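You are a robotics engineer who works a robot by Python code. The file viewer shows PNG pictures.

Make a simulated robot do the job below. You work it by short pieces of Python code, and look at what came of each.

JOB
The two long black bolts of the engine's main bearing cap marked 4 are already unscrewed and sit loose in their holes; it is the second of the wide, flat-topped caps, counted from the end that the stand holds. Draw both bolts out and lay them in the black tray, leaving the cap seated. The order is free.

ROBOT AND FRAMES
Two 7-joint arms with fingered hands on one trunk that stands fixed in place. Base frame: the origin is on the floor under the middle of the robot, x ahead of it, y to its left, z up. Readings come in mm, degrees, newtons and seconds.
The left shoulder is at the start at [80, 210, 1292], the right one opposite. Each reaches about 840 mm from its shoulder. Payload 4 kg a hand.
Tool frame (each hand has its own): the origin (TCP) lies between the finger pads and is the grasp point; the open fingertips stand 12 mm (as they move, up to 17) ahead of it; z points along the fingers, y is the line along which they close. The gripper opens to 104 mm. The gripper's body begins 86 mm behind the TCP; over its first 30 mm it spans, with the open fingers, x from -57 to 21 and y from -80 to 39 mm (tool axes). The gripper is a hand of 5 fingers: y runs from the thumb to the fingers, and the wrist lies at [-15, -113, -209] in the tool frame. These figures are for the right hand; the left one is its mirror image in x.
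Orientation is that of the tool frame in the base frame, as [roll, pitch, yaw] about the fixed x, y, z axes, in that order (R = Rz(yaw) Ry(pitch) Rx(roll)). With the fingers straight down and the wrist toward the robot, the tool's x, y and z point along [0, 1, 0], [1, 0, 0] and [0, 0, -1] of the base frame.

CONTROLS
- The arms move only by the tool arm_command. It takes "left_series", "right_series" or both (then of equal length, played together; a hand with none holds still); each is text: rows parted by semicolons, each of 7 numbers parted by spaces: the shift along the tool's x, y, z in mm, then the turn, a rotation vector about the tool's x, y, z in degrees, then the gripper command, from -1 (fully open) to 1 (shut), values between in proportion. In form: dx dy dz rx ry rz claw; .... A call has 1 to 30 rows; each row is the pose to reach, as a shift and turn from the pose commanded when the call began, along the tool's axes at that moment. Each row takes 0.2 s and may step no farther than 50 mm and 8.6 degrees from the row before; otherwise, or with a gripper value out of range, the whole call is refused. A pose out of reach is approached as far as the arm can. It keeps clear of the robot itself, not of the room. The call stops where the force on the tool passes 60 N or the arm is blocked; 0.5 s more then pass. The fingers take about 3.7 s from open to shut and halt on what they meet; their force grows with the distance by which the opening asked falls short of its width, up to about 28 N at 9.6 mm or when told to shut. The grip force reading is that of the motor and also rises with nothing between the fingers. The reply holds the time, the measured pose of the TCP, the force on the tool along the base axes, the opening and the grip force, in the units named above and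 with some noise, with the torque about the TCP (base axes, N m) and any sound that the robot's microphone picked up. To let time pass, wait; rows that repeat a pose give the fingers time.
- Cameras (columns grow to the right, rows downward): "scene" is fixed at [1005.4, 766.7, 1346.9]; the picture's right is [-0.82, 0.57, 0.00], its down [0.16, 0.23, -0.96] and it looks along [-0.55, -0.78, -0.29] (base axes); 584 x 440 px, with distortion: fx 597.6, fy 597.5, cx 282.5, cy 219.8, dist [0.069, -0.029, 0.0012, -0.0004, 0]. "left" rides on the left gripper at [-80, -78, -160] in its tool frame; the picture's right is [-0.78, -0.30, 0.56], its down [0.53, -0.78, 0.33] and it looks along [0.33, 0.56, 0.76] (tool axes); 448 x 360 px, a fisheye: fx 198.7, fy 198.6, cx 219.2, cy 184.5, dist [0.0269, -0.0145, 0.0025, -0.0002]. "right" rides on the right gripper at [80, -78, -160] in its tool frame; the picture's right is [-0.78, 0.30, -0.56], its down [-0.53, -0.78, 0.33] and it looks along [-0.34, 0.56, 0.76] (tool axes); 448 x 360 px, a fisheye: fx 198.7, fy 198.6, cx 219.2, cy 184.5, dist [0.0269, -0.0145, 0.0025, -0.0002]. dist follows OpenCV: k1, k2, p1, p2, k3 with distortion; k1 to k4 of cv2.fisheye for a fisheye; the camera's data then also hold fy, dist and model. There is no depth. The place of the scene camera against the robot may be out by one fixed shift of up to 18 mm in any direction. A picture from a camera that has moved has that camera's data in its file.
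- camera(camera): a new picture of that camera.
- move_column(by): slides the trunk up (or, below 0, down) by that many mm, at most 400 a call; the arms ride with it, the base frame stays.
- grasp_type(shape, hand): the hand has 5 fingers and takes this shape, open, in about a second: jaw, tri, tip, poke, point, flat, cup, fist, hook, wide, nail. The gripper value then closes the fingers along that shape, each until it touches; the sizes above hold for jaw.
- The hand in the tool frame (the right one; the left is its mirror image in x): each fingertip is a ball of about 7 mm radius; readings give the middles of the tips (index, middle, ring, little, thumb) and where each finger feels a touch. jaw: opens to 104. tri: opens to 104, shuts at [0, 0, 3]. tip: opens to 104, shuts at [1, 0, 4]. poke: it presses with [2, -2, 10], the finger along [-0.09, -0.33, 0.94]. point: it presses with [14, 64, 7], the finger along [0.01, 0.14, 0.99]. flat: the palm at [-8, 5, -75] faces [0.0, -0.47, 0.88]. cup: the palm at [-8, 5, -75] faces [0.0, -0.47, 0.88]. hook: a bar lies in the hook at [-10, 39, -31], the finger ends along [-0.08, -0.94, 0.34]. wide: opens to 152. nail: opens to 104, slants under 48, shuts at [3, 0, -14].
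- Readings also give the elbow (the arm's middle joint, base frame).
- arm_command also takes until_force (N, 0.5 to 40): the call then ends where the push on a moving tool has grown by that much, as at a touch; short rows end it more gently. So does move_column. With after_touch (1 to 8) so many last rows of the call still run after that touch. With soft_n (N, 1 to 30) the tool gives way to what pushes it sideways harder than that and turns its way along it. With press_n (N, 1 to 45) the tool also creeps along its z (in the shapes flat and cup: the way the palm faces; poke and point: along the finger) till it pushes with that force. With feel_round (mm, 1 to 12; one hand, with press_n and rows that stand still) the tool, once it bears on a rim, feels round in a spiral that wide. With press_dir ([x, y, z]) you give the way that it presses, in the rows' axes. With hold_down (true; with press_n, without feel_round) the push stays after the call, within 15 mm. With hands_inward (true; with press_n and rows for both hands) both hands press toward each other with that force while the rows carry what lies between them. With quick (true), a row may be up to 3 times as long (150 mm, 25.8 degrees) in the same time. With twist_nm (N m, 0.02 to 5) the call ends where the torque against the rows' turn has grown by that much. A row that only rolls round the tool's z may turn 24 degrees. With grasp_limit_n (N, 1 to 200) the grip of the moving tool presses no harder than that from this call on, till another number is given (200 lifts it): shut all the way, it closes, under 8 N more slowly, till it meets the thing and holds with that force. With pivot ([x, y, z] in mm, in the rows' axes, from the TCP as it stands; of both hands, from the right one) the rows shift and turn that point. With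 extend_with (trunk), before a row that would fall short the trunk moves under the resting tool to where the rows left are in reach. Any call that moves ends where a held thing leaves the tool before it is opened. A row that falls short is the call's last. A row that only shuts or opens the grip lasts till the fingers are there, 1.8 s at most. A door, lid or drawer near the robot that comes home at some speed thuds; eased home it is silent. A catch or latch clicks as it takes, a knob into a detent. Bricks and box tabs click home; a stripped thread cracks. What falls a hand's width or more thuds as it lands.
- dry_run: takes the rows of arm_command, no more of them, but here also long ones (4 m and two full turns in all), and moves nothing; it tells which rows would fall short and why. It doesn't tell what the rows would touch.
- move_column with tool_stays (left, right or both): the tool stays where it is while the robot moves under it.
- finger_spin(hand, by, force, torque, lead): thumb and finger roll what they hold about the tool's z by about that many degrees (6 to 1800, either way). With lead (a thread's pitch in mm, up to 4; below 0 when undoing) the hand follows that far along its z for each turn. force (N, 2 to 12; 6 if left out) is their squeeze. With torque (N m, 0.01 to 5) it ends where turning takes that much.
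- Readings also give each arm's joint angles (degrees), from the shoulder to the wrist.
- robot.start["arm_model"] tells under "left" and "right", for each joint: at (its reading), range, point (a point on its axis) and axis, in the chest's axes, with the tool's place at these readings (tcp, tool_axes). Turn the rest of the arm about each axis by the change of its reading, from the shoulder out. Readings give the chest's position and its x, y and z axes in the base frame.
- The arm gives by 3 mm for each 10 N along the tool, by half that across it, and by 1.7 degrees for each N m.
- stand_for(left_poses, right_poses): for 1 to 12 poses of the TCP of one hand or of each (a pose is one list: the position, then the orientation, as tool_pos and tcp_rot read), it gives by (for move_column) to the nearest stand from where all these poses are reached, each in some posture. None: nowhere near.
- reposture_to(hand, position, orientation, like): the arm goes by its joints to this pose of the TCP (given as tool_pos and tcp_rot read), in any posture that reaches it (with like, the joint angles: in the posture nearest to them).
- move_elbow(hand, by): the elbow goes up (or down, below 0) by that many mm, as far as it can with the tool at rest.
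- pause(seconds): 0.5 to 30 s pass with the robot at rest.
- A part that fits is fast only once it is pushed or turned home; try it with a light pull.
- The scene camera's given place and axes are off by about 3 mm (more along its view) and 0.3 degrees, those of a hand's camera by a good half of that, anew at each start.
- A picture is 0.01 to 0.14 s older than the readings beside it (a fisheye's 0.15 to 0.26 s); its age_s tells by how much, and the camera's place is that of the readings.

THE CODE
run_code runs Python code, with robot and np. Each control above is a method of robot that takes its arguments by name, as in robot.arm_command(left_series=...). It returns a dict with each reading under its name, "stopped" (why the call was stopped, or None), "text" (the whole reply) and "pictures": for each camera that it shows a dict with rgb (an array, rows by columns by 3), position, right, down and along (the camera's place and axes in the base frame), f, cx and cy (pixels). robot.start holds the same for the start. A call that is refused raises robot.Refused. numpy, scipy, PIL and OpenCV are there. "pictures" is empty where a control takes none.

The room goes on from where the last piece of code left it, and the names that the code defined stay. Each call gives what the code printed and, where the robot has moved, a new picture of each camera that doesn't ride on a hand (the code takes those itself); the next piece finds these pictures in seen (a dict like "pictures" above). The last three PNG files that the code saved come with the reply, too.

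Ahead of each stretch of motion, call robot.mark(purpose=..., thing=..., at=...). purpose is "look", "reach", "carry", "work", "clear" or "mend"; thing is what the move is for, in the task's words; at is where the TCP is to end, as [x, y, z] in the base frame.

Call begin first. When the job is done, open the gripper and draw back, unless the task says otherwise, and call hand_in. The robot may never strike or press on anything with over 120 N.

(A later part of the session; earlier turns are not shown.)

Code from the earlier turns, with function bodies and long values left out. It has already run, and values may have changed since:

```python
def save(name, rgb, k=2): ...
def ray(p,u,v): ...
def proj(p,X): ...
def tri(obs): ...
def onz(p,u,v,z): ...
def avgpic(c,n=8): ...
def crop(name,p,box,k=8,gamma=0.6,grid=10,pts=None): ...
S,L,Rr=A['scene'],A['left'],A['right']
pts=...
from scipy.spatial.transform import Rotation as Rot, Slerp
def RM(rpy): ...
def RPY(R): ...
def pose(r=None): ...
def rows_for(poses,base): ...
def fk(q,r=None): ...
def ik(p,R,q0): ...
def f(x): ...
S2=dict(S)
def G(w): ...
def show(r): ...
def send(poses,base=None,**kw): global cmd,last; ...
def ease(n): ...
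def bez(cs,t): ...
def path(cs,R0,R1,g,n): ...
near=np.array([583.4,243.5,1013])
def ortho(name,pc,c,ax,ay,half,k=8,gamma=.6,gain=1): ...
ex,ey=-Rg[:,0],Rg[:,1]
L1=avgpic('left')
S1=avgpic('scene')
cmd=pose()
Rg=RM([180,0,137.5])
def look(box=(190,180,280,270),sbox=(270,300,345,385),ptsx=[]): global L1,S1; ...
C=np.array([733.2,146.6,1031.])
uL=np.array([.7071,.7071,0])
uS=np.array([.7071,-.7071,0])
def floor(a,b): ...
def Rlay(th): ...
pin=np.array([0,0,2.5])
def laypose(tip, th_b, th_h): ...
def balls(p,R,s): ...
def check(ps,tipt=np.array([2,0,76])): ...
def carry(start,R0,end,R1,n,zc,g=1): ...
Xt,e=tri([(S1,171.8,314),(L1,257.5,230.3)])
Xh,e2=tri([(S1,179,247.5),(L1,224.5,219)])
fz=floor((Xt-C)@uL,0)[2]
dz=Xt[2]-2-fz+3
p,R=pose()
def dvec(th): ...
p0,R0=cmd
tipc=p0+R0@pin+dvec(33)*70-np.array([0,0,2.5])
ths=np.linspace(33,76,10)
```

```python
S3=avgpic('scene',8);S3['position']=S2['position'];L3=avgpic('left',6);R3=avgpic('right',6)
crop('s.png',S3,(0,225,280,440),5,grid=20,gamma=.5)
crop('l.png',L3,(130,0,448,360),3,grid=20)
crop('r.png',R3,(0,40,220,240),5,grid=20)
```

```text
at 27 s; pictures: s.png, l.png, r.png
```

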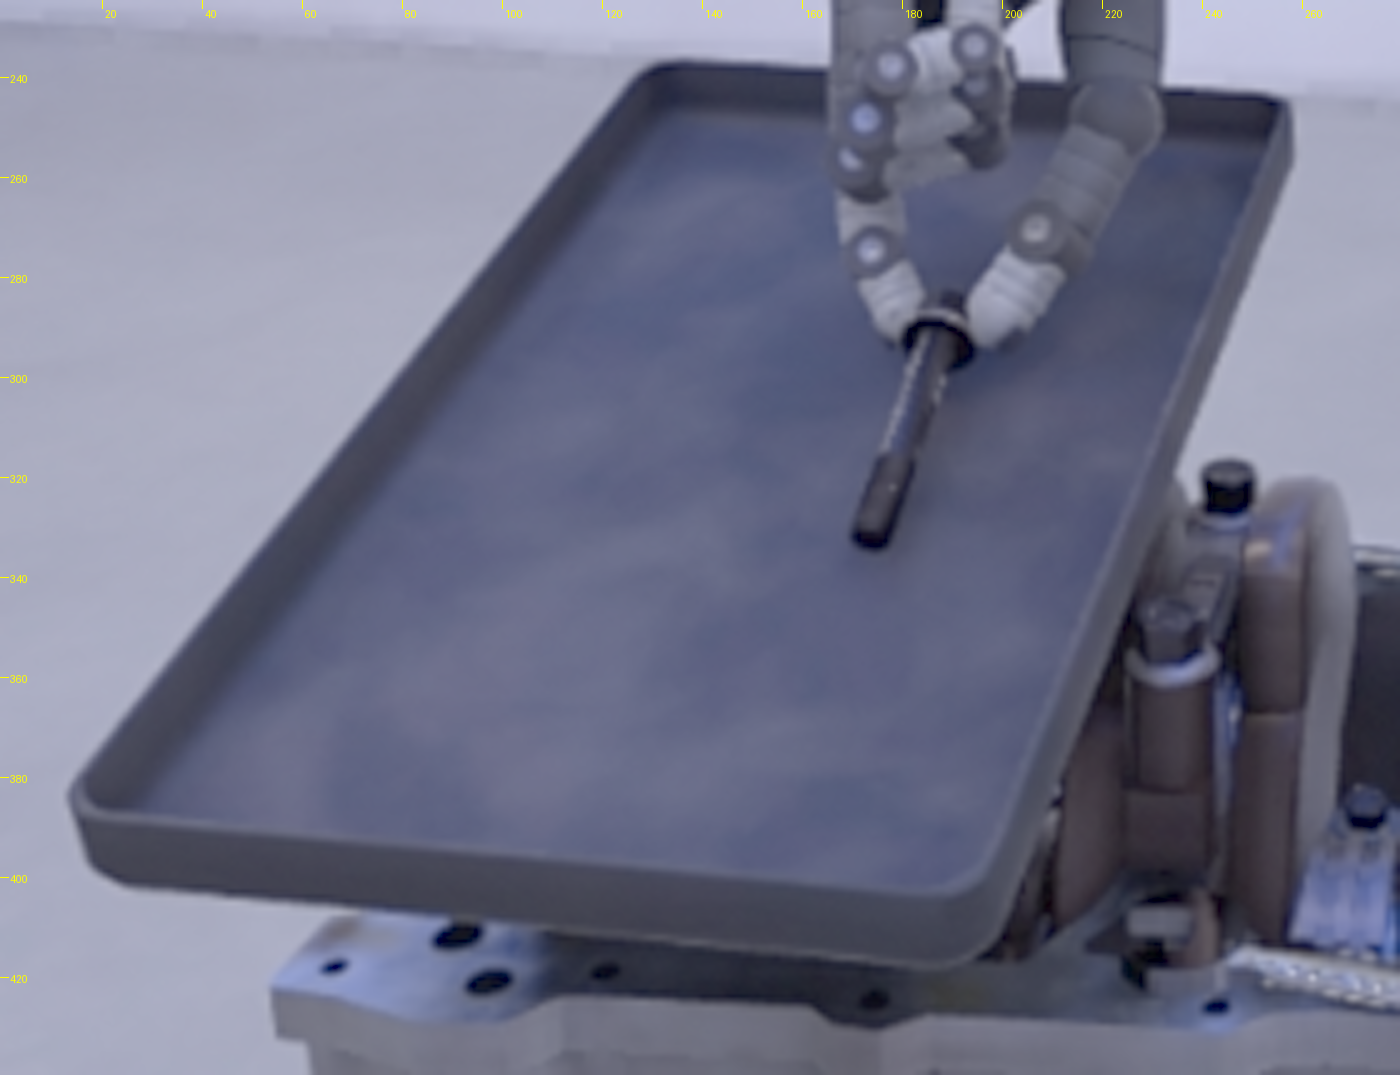

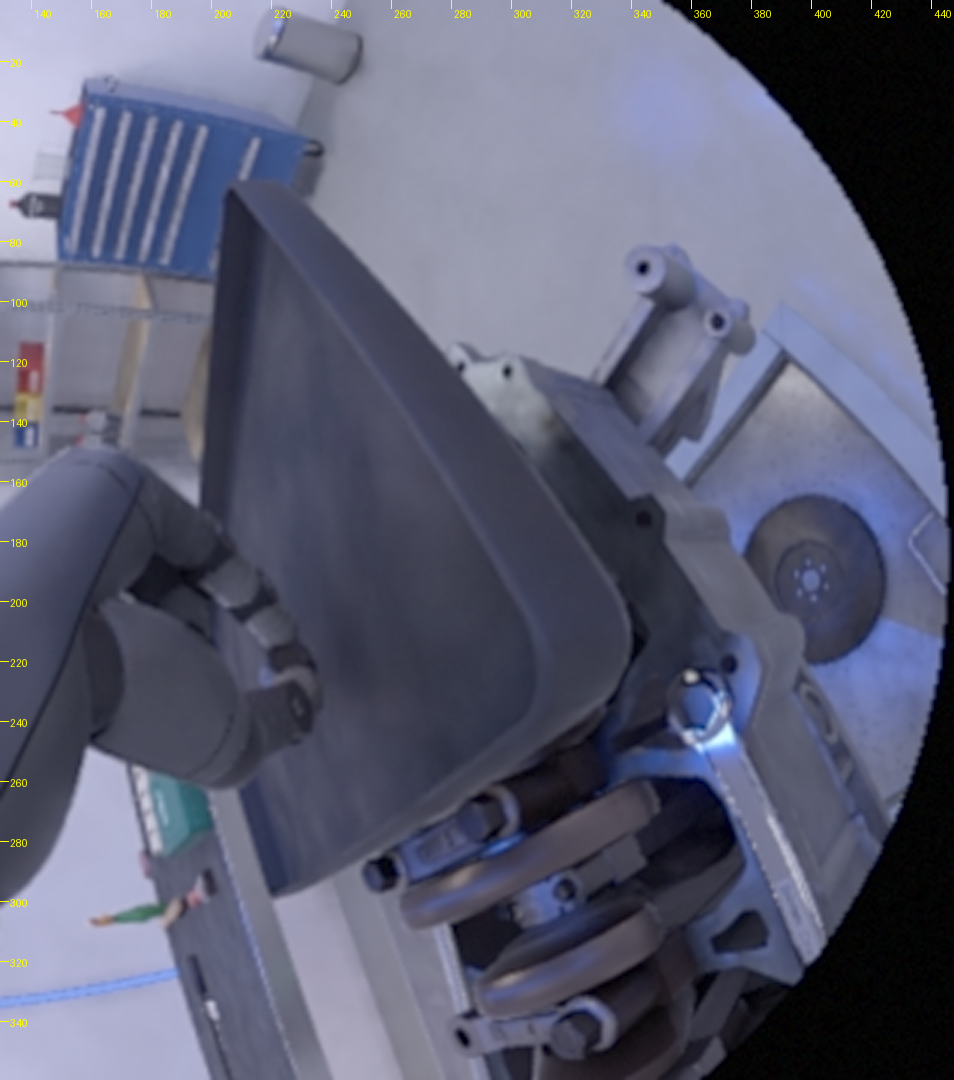

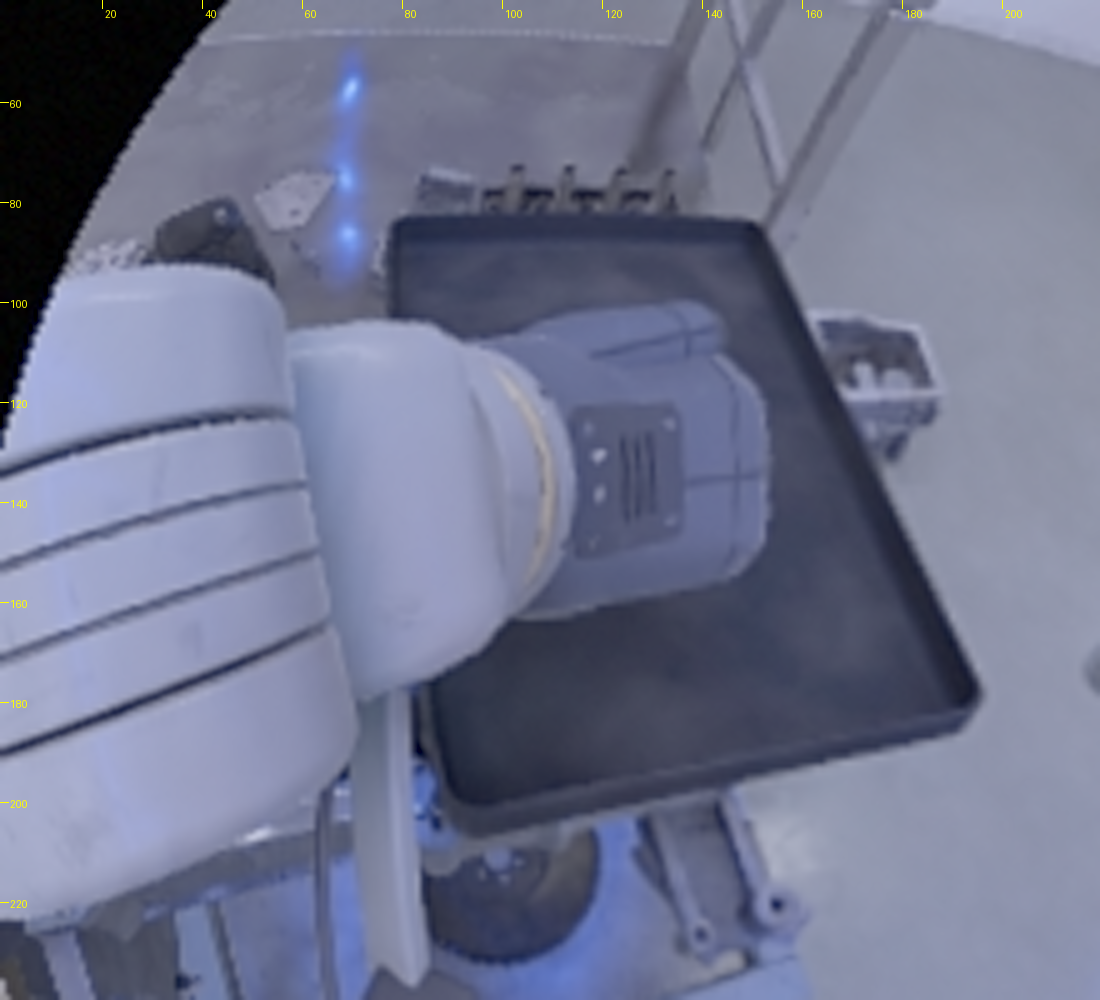

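```python
s0=[(11.5,348),(134,262),(258.5,269),(194,364.5)];r0=[(156.5,74.5),(187.7,191),(93.5,211),(80,71.5)]
s1=[(14,384.5),(130.5,237.5),(257,244),(194.5,403.5)];r1=[(151,84),(195.5,179),(92,199.5),(78,83)]
def abz(X): return np.array([(X-C)@uL,(X-C)@uS,X[2]]).round(1)
K0=np.array([tri([(S2,*a),(Rr,*b)])[0] for a,b in zip(s0,r0)]);K1=np.array([tri([(S3,*a),(R3,*b)])[0] for a,b in zip(s1,r1)])
for a,b in zip(K0,K1): print(abz(a),abz(b))
print('centres',abz(K0.mean(0)),abz(K1.mean(0)))
rr,_=Rot.align_vectors(K1-K1.mean(0),K0-K0.mean(0));v=rr.as_rotvec(degrees=True);print(v@uL,v@uS,v[2])
for k in ['3far','3near','4far','4near','5far','5near','rodfar','rodnear']:
    o=pts[k];print(k,abz(tri([(S2,)+o[0][1:]]+o[1:])[0]))
print('cam',abz(L3['position']),'tcp',abz(pose()[0]))
o,d=ray(S3,173.5,331.5);p,R=pose();h=p+R@pin
ts=np.linspace(600,760,1601);X=o+ts[:,None]*d;i=np.argmin(abs(np.linalg.norm(X-h,axis=1)-71));print('tip',abz(X[i]))
crop('s.png',S2,(60,360,230,430),8,gamma=.35)
```

```text
[ 144.6   89.3 1053.2] [ 149.3   88.9 1017.2]
[-141.1   90.7 1034.7] [-130.8   89.6 1075.5]
[-140.7  -88.2 1036.7] [-131.9  -88.1 1076.3]
[ 144.8  -90.3 1053. ] [ 150.8  -91.8 1016.3]
centres [1.9000e+00 4.0000e-01 1.0444e+03] [ 9.3000e+00 -4.0000e-01  1.0463e+03]
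-0.29076347613320935 -15.360357843361873 0.09878135723269134
3far [  37.2  -99.5 1012.9]
3near [ -33.7  -96.7 1012.7]
4far [  34.1 -177.9 1012.9]
4near [ -37.4 -174.5 1013. ]
5far [  29.3 -256.4 1012.5]
5near [ -42.4 -252.9 1012.2]
rodfar [  -9.8 -215.7 1021.1]
rodnear [ -58.9 -213.7 1012.1]
cam [-187.3 -101.6 1136.4] tcp [ -30.5  -24.  1050.1]
tip [  38.4  -31.3 1027.3]
at 27 s; pictures: s.png
```

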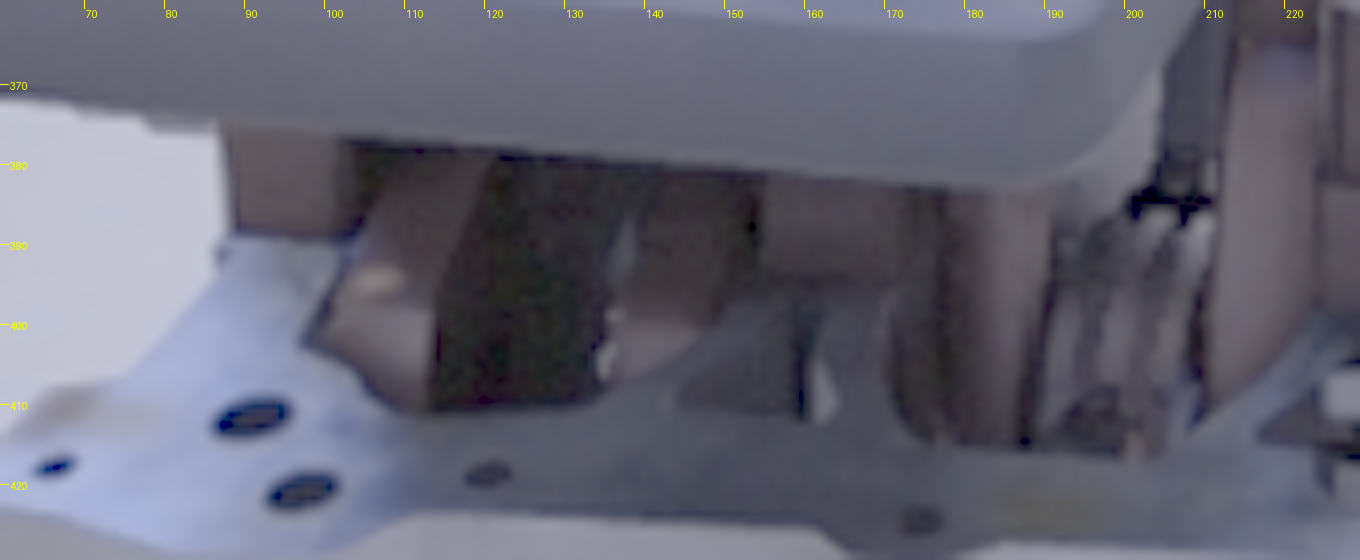

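```python
p0,R0=cmd
e=p0-uL*2-np.array([0,0,8.5])
send([(p0+(e-p0)*t,R0,1) for t in ease(6)],until_force=3,grasp_limit_n=8)
def traylook():
    global S3,L3
    S3=avgpic('scene',4);S3['position']=S2['position'];L3=avgpic('left',3)
    crop('s.png',S3,(0,225,280,440),5,grid=20,gamma=.5,pts=s0)
    crop('l.png',L3,(150,100,350,320),4,grid=20)
traylook()
```

```text
stopped: None
time: 28.0
left_tool_pos: [692.8, 141.2, 1042.5]
left_tcp_rot: [179.6, -35.0, 45.4]
left_contact_force: [0.3, -0.8, -0.3]
left_ft_torque: [-0.03, 0.0, -0.01]
left_gripper_width: 14.7
left_gripper_force: 8.2
left_shape: tip
left_fingertips: [[-0.4, 11.9, 3.1], [7.3, -2.1, -57.6], [25.8, -3.8, -64.7], [36.7, -6.1, -70.0], [-1.6, -11.5, 2.1]]
left_touch: [[-0.9, 6.8, 3.3], -, -, -, [-1.1, -7.0, 2.2]]
left_joint angles: [27.5, 70.6, -77.4, 72.5, 36.5, -55.5, -6.6]
left_elbow: [321.1, 357.5, 1189.8]
left joints allow a turn about the tool's z of: [80.0, -110.0]
chest position: [4.9, 2.3, 1293.0]
at 28 s; pictures: scene, s.png, l.png
```

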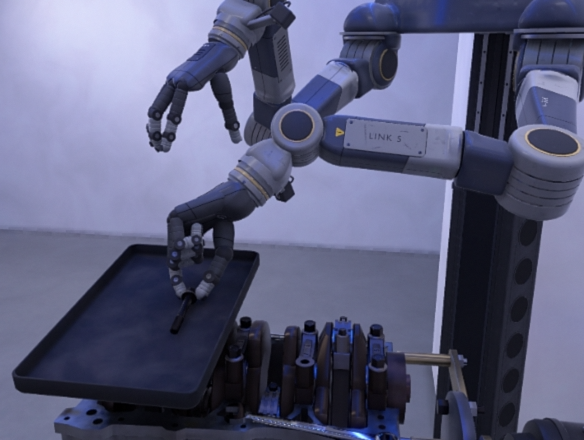

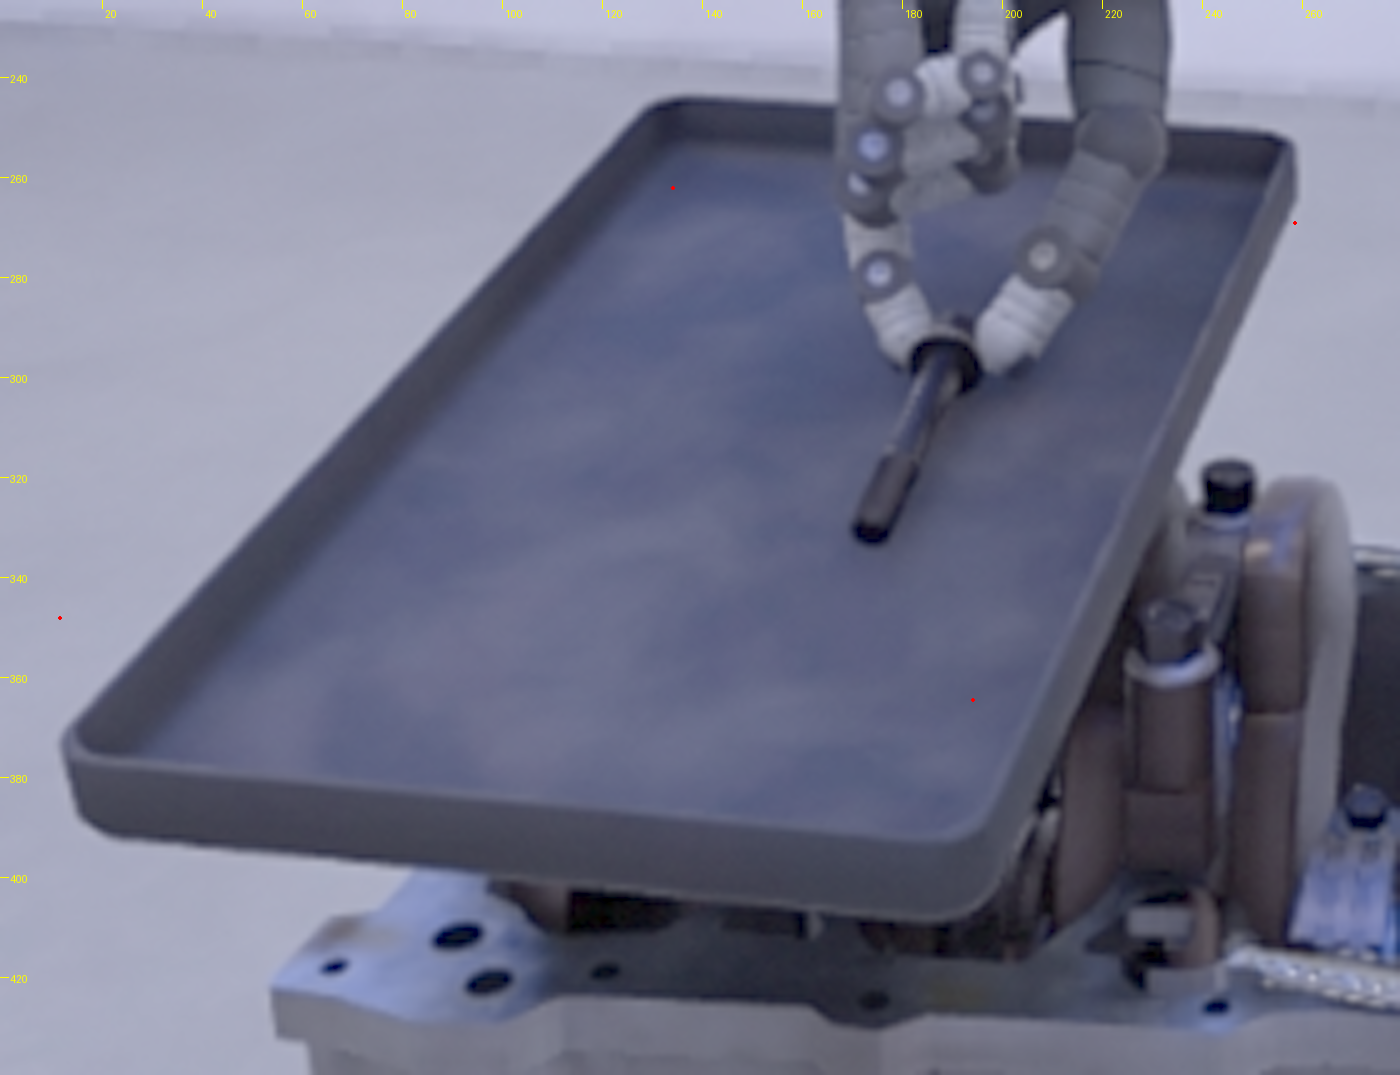

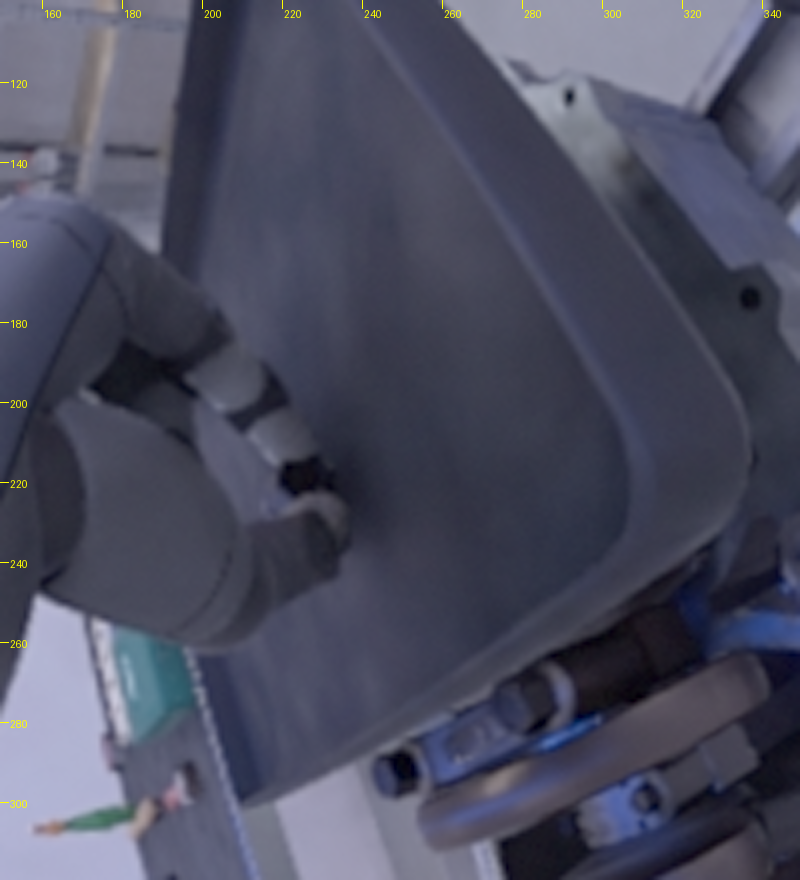

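```python
p0,R0=cmd
e=p0-uL*2.5-np.array([0,0,5.5])
send([(p0+(e-p0)*t,R0,1) for t in ease(6)],until_force=3)
traylook()
```

```text
stopped: None
time: 29.6
left_tool_pos: [689.9, 140.8, 1036.6]
left_tcp_rot: [179.6, -35.0, 45.4]
left_contact_force: [0.7, -0.6, 0.1]
left_ft_torque: [0.02, 0.03, 0.04]
left_gripper_width: 14.1
left_gripper_force: 7.9
left_shape: tip
left_fingertips: [[-0.4, 11.9, 3.1], [7.3, -2.1, -57.6], [25.8, -3.8, -64.7], [36.7, -6.1, -70.0], [-1.5, -12.8, 1.8]]
left_touch: [[-1.0, 6.6, 3.1], -, -, -, [-1.4, -7.3, 2.1]]
left_joint angles: [27.5, 69.7, -77.7, 72.7, 35.5, -55.2, -6.1]
left_elbow: [318.7, 358.1, 1181.8]
left joints allow a turn about the tool's z of: [80.0, -120.0]
chest position: [4.9, 2.3, 1293.0]
at 30 s; pictures: scene, s.png, l.png
```

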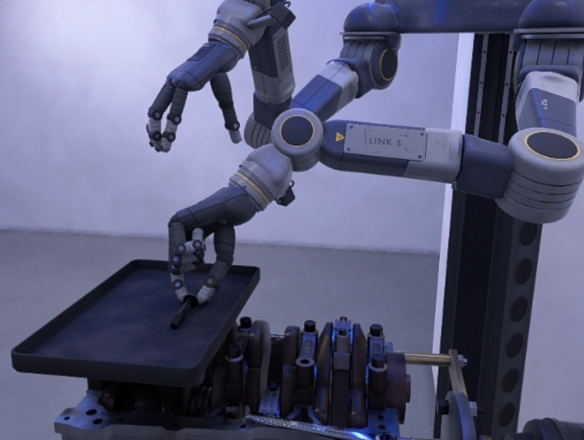

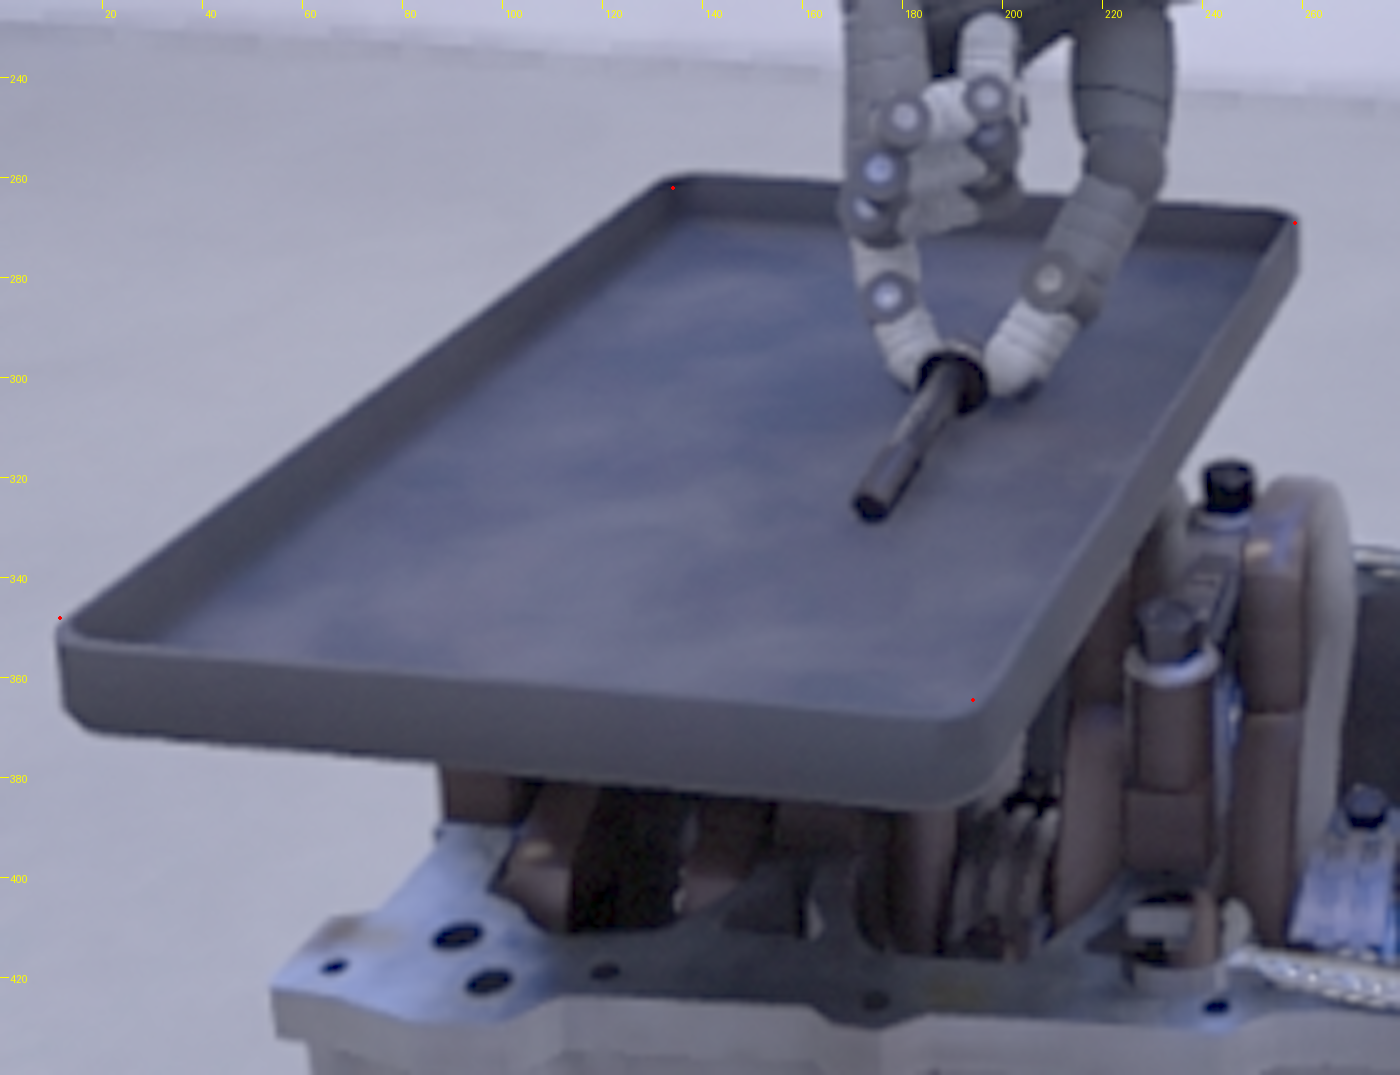

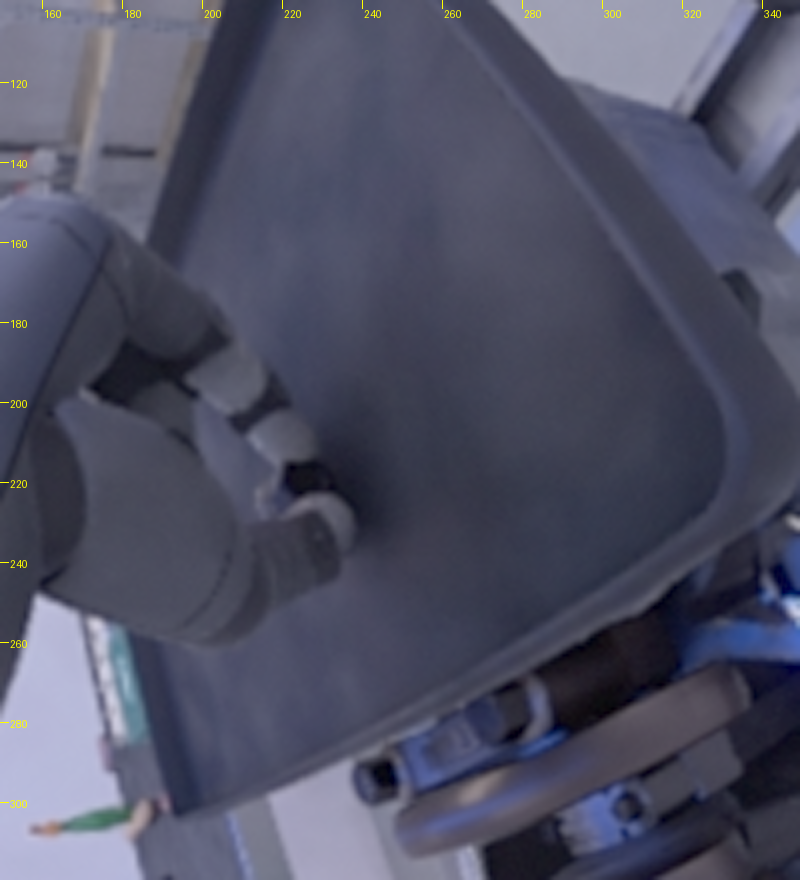

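```python
p0,R0=cmd
robot.mark(purpose='clear',thing='let go of the far long black bolt in the black tray',at=[round(float(x)) for x in p0+[0,0,25]])
send([(p0,R0,G(28))]+[(p0+np.array([0,0,25.])*t-uL*5*t,R0,G(28)) for t in ease(3)])
traylook()
```

```text
stopped: None
time: 31.6
left_tool_pos: [687.8, 135.6, 1063.1]
left_tcp_rot: [179.6, -35.0, 45.4]
left_contact_force: [0.1, -0.1, 1.7]
left_ft_torque: [0.05, -0.01, -0.01]
left_gripper_width: 29.9
left_gripper_force: 0.1
left_shape: tip
left_fingertips: [[0.4, 20.6, 4.3], [8.0, -3.6, -48.3], [25.0, -7.4, -54.4], [36.7, -7.7, -62.2], [-0.4, -21.5, 2.0]]
left_joint angles: [27.3, 72.7, -77.1, 74.1, 37.9, -57.8, -5.8]
left_elbow: [323.2, 357.2, 1200.6]
left joints allow a turn about the tool's z of: [80.0, -70.0]
chest position: [4.6, 0.3, 1293.3]
at 32 s; pictures: scene, s.png, l.png
```

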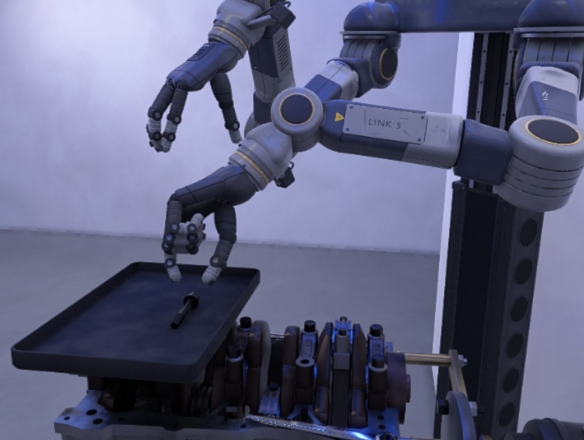

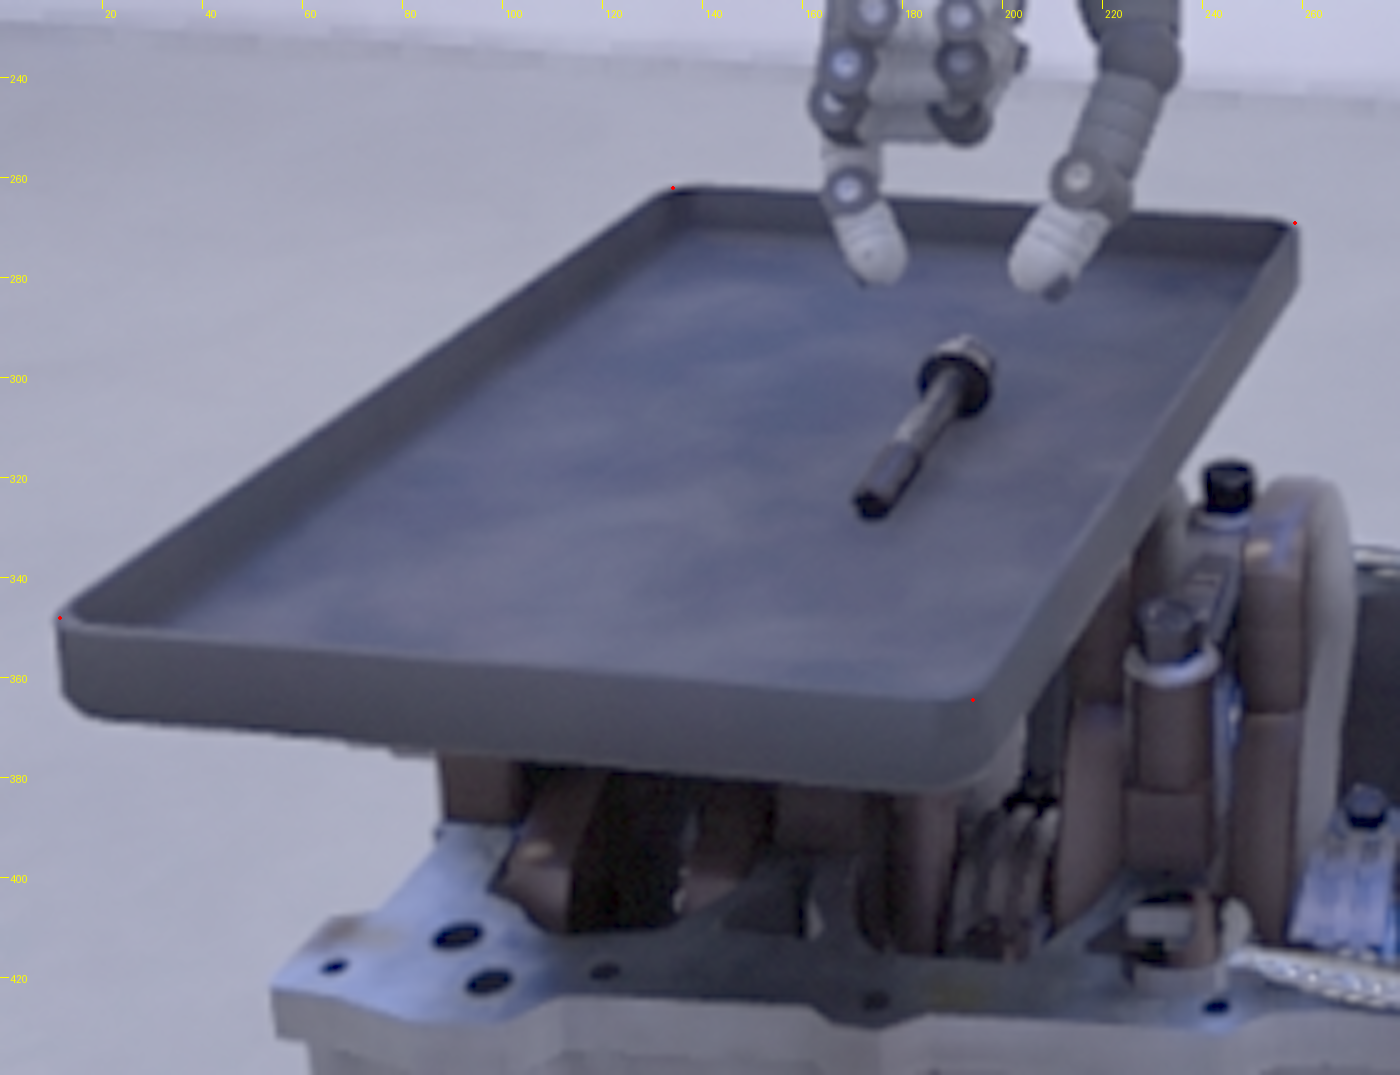

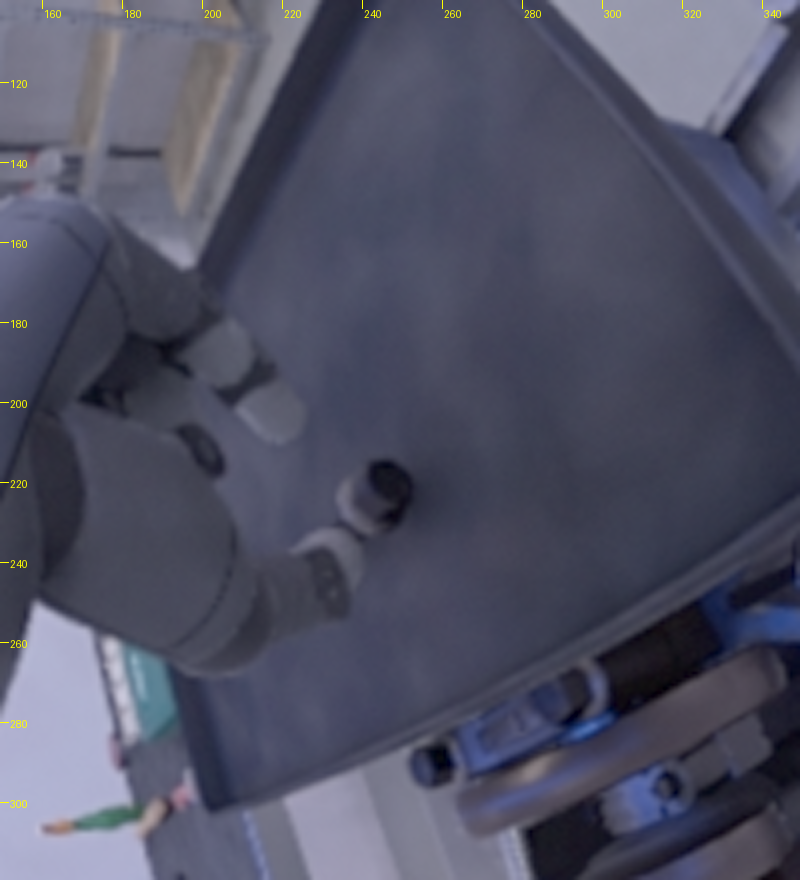

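```python
def intool(pc,p,R):
    q=dict(pc);q['position']=R.T@(pc['position']-p)
    for k in ('right','down','along'): q[k]=R.T@pc[k]
    return q
Ca=intool(S2,np.array([629.4,299,1053.4]),RM([179.9,0,137.4]));Cb=intool(S2,*pose())
for n,a,b in [('mid',(323.3,305.5),(164.5,245.5)),('ring',(342.3,298),(167.5,237)),('little',(359,286.5),(173,226))]:
    print(n,tri([(Ca,*a),(Cb,*b)]))
Tn=np.array([584.8,244.9,1011.3]);Hn=Tn+[0,0,27]
def back(start,R0,end,R1,n,g):
    cs=[start,start+[-10,25,55],end+[15,0,70],end]
    sl=Slerp([0,1],Rot.from_matrix([R0,R1]));out=[]
    for i,t in enumerate(ease(n)):
        s=np.clip((i+1)/n/0.94,0,1);s=s*s*(3-2*s)
        out.append((bez(cs,t),sl(s).as_matrix(),g))
    return out
ps=back(cmd[0],cmd[1],Hn,Rg,20,G(28))
check(ps,np.array([0,0,11]))
print(robot.dry_run(left_series=rows_for(ps+[(Tn,Rg,0),(Tn+[0,0,100],Rg,0)],cmd))['text'])
```

```text
mid (array([ 18.51701302,  30.30647385, -30.44729568]), [0.3, 0.3])
ring (array([ 37.09052961,  21.38484052, -36.00410881]), [0.4, 0.4])
little (array([ 53.46083281,  10.80112648, -45.08417081]), [0.5, 0.5])
[ 687.  137. 1062.] tip [ 692.  141. 1053.] a,b -33 -26 q [ 27.  73. -77.  73.  38. -58.  -6.] 0.0 clear 63
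[ 687.  139. 1065.] tip [ 691.  143. 1056.] a,b -32 -27 q [ 27.  73. -76.  74.  37. -59.  -3.] 0.0 clear 60
[ 685.  142. 1070.] tip [ 689.  146. 1061.] a,b -32 -31 q [ 27.  73. -76.  74.  36. -61.   0.] 0.0 clear 55
[ 682.  146. 1076.] tip [ 686.  150. 1067.] a,b -31 -36 q [ 27.  73. -75.  75.  34. -64.   5.] 0.0 clear 49
[ 678.  152. 1082.] tip [ 682.  156. 1073.] a,b -30 -43 q [ 27.  73. -74.  76.  32. -67.  11.] 0.0 clear 42
[ 673.  159. 1088.] tip [ 676.  164. 1078.] a,b -29 -53 q [ 27.  73. -72.  77.  30. -71.  16.] 0.0 clear 37
[ 666.  168. 1093.] tip [ 668.  172. 1083.] a,b -28 -64 q [ 27.  72. -71.  78.  28. -75.  23.] 0.0 clear 32
[ 658.  178. 1096.] tip [ 659.  182. 1086.] a,b -27 -77 q [ 27.  72. -70.  79.  27. -79.  29.] 0.0 clear 30
[ 648.  189. 1097.] tip [ 650.  193. 1087.] a,b -27 -92 q [ 28.  71. -69.  81.  25. -83.  35.] 0.0 clear 29
[ 638.  200. 1097.] tip [ 639.  203. 1086.] a,b -27 -106 q [ 29.  70. -67.  82.  24. -87.  41.] 0.0 clear 31
[ 628.  211. 1094.] tip [ 629.  213. 1083.] a,b -27 -121 q [ 29.  69. -66.  83.  22. -91.  46.] 0.0 clear 34
[ 618.  220. 1089.] tip [ 619.  222. 1078.] a,b -27 -134 q [ 30.  68. -65.  84.  21. -95.  52.] 0.0 clear 39
[ 610.  228. 1083.] tip [ 610.  230. 1072.] a,b -28 -146 q [ 30.  66. -64.  84.  20. -98.  57.] 0.0 clear 45
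[ 602.  235. 1075.] tip [ 602.  236. 1064.] a,b -30 -156 q [  31.   65.  -63.   84.   19. -100.   62.] 0.0 clear 52
[ 596.  239. 1067.] tip [ 596.  240. 1056.] a,b -31 -163 q [  31.   63.  -62.   84.   18. -102.   66.] 0.0 clear 58
[ 591.  242. 1058.] tip [ 591.  243. 1047.] a,b -32 -168 q [  31.   62.  -62.   84.   17. -103.   69.] 0.0 clear 64
[ 588.  244. 1050.] tip [ 588.  244. 1039.] a,b -34 -172 q [  31.   61.  -61.   84.   17. -104.   72.] 0.0 clear 69
[ 586.  245. 1044.] tip [ 586.  245. 1033.] a,b -35 -173 q [  31.   60.  -61.   84.   16. -104.   73.] 0.0 clear 73
[ 585.  245. 1040.] tip [ 585.  245. 1029.] a,b -35 -174 q [  31.   59.  -62.   84.   16. -104.   74.] 0.0 clear 76
[ 585.  245. 1038.] tip [ 585.  245. 1027.] a,b -35 -174 q [  31.   59.  -62.   84.   16. -104.   74.] 0.0 clear 78
every row is in reach
left fingertips at the last pose, as now bent (base frame): [[598.0, 260.0, 1108.0], [575.0, 248.0, 1160.0], [561.0, 257.0, 1167.0], [551.0, 264.0, 1174.0], [570.0, 229.0, 1110.0]]
at 32 s; pictures: scene
```

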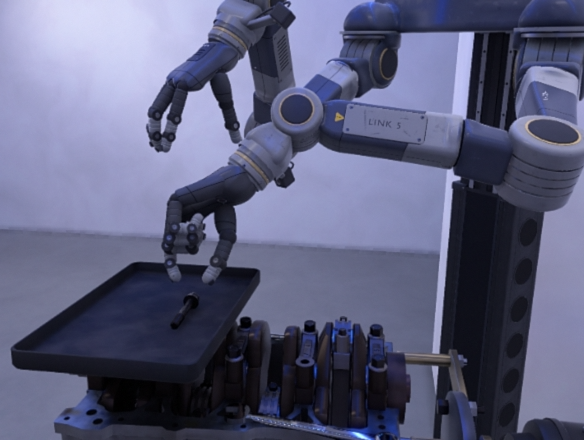

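```python
def back(start,R0,end,R1,n,g):
    cs=[start,start+[2,38,48],end+[24,12,66],end]
    sl=Slerp([0,1],Rot.from_matrix([R0,R1]));out=[]
    for i,t in enumerate(ease(n)):
        s=np.clip((i+1)/n/0.95,0,1);s=s*s*(3-2*s)
        out.append((bez(cs,t),sl(s).as_matrix(),g))
    return out
robot.mark(purpose='reach',thing='near long black bolt of main bearing cap 4',at=[585,245,1011])
send(back(cmd[0],cmd[1],Hn,Rg,19,G(28)))
look(box=(195,180,285,270),sbox=(275,275,345,355),ptsx=[near])
p,R=pose();print('cam in tool',R.T@(L1['position']-p))
```

```text
stopped: None
time: 35.8
left_tool_pos: [582.9, 245.7, 1039.8]
left_tcp_rot: [180.0, 0.0, 137.5]
left_contact_force: [-0.3, 0.4, -0.2]
left_ft_torque: [-0.01, -0.02, -0.07]
left_gripper_width: 29.9
left_gripper_force: 0.1
left_shape: tip
left_fingertips: [[0.4, 20.6, 4.3], [8.0, -3.6, -48.3], [25.0, -7.4, -54.4], [36.7, -7.7, -62.2], [0.0, -21.6, 2.2]]
left_joint angles: [31.4, 59.7, -62.2, 84.9, 16.3, -104.4, 74.6]
left_elbow: [288.6, 356.5, 1132.8]
left joints allow a turn about the tool's z of: [180.0, -90.0]
chest position: [3.8, 0.7, 1293.7]
cam in tool [ -80.47691208  -77.75986511 -160.2       ]
at 36 s; pictures: scene, l.png, s.png
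```

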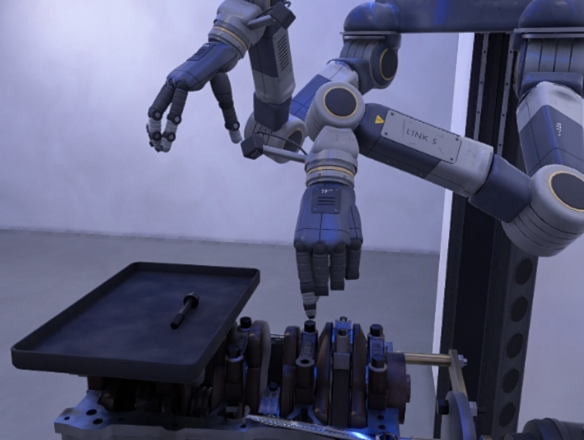

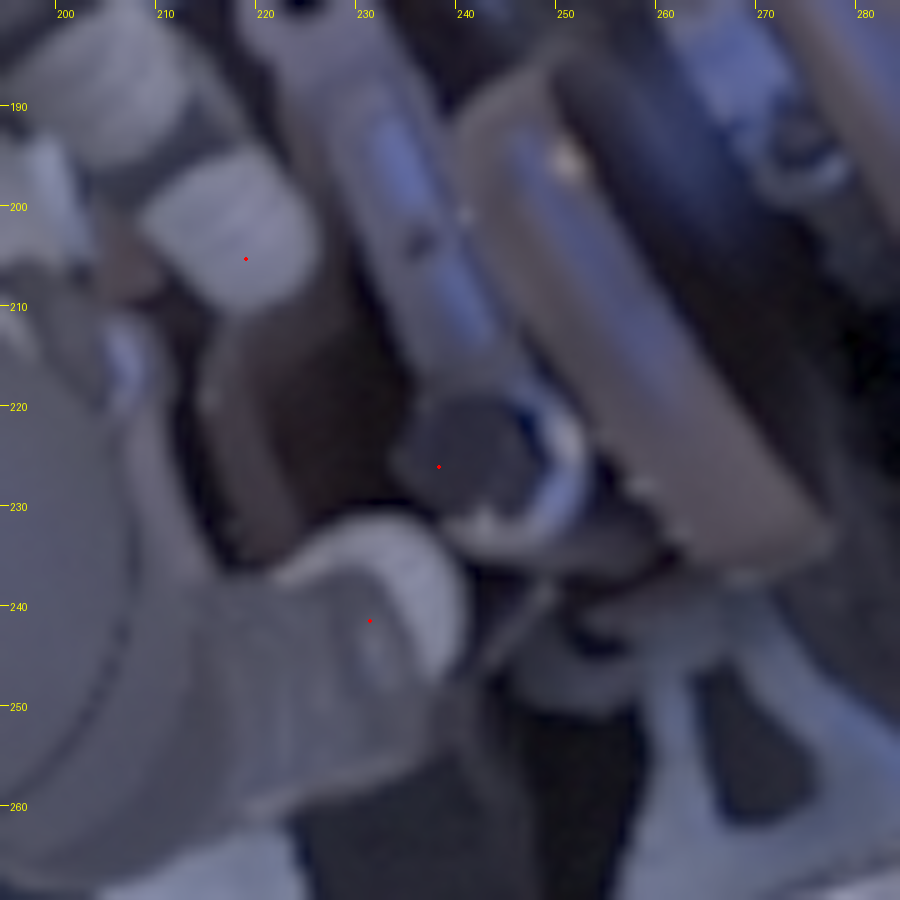

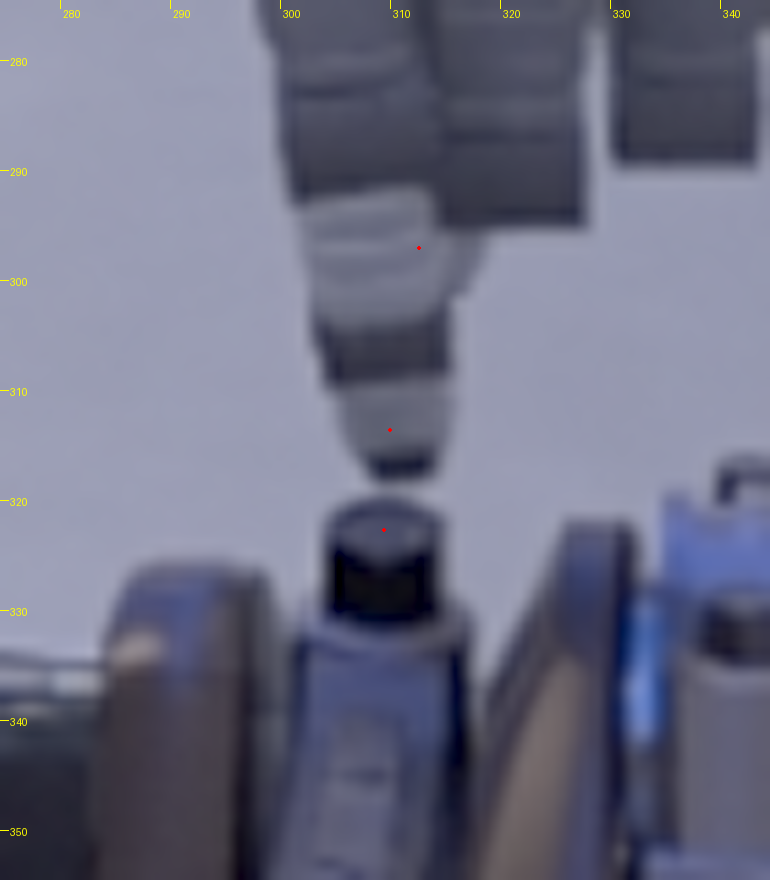

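```python
L1=avgpic('left',12)
p,R=pose();Ct=intool(L1,p,R)
good=onz(Ct,224.5,220.3,-2.2);now=onz(Ct,240,225,p[2]-1013);print(good,now,now-good,'target',p+R@(now-good))
c=p+R@now
def norm(pc,lo,hi):
    q=dict(pc);q['rgb']=(pc['rgb']-lo)/(hi-lo)*255;return q
S4=avgpic('scene',12);S4['position']=S2['position']
ortho('o.png',norm(L1,0,50),c,ex,ey,15,24,gamma=.8)
crop('s.png',norm(S4,0,60),(297,312,322,338),28,gamma=.6,grid=2)
```

```text
[-2.81373248 -0.66151185 -2.2       ] [-4.14080684 -0.97673381 26.8       ] [-1.32707437 -0.31522196 29.        ] target [ 583.66546099  244.57103555 1010.8       ]
at 36 s; pictures: o.png, s.png
```

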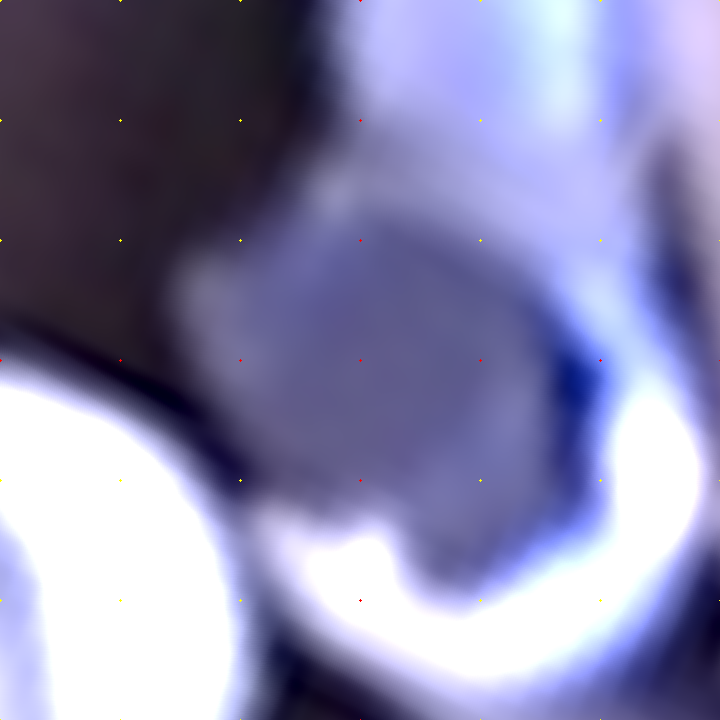

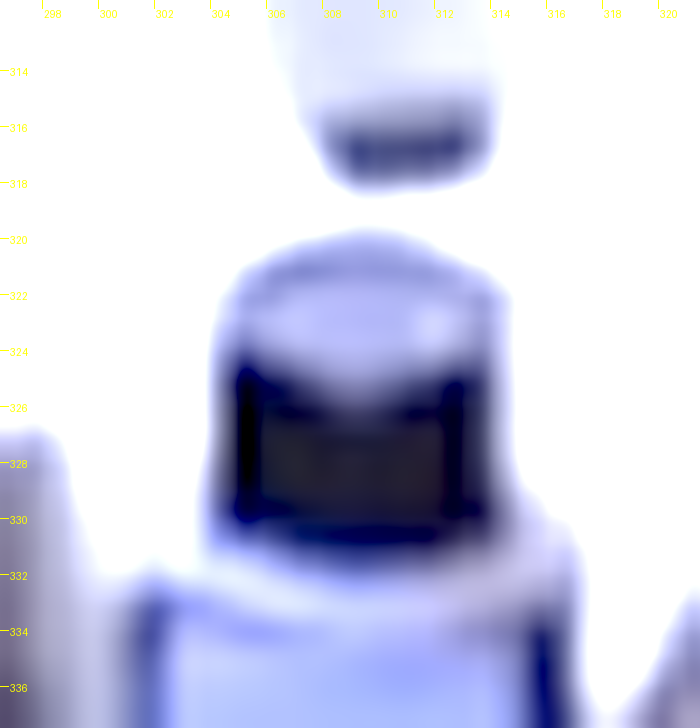

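```python
cmd=((cmd[0]+pose()[0])/2,cmd[1])
Rn=RM([180,0,131]);Tn=np.array([584.0,244.4,1011.3])
send(path([cmd[0],[Tn[0],Tn[1],1027],Tn],cmd[1],Rn,G(26),6),until_force=3)
look(box=(195,185,265,255),sbox=(280,290,340,360),ptsx=[near])
```

```text
stopped: None
time: 37.6
left_tool_pos: [582.8, 243.1, 1011.0]
left_tcp_rot: [180.0, 0.1, 131.2]
left_contact_force: [0.9, 0.1, 0.0]
left_ft_torque: [-0.03, 0.0, 0.05]
left_gripper_width: 24.1
left_gripper_force: 0.0
left_shape: tip
left_fingertips: [[0.2, 20.2, 3.6], [8.0, -4.4, -46.5], [25.0, -7.4, -54.4], [36.1, -7.5, -62.0], [0.6, -19.5, 3.5]]
left_joint angles: [34.5, 55.8, -64.8, 85.9, 15.3, -97.5, 70.1]
left_elbow: [270.6, 363.6, 1120.1]
left joints allow a turn about the tool's z of: [170.0, -100.0]
chest position: [3.7, 0.7, 1293.7]
at 38 s; pictures: scene, l.png, s.png
```

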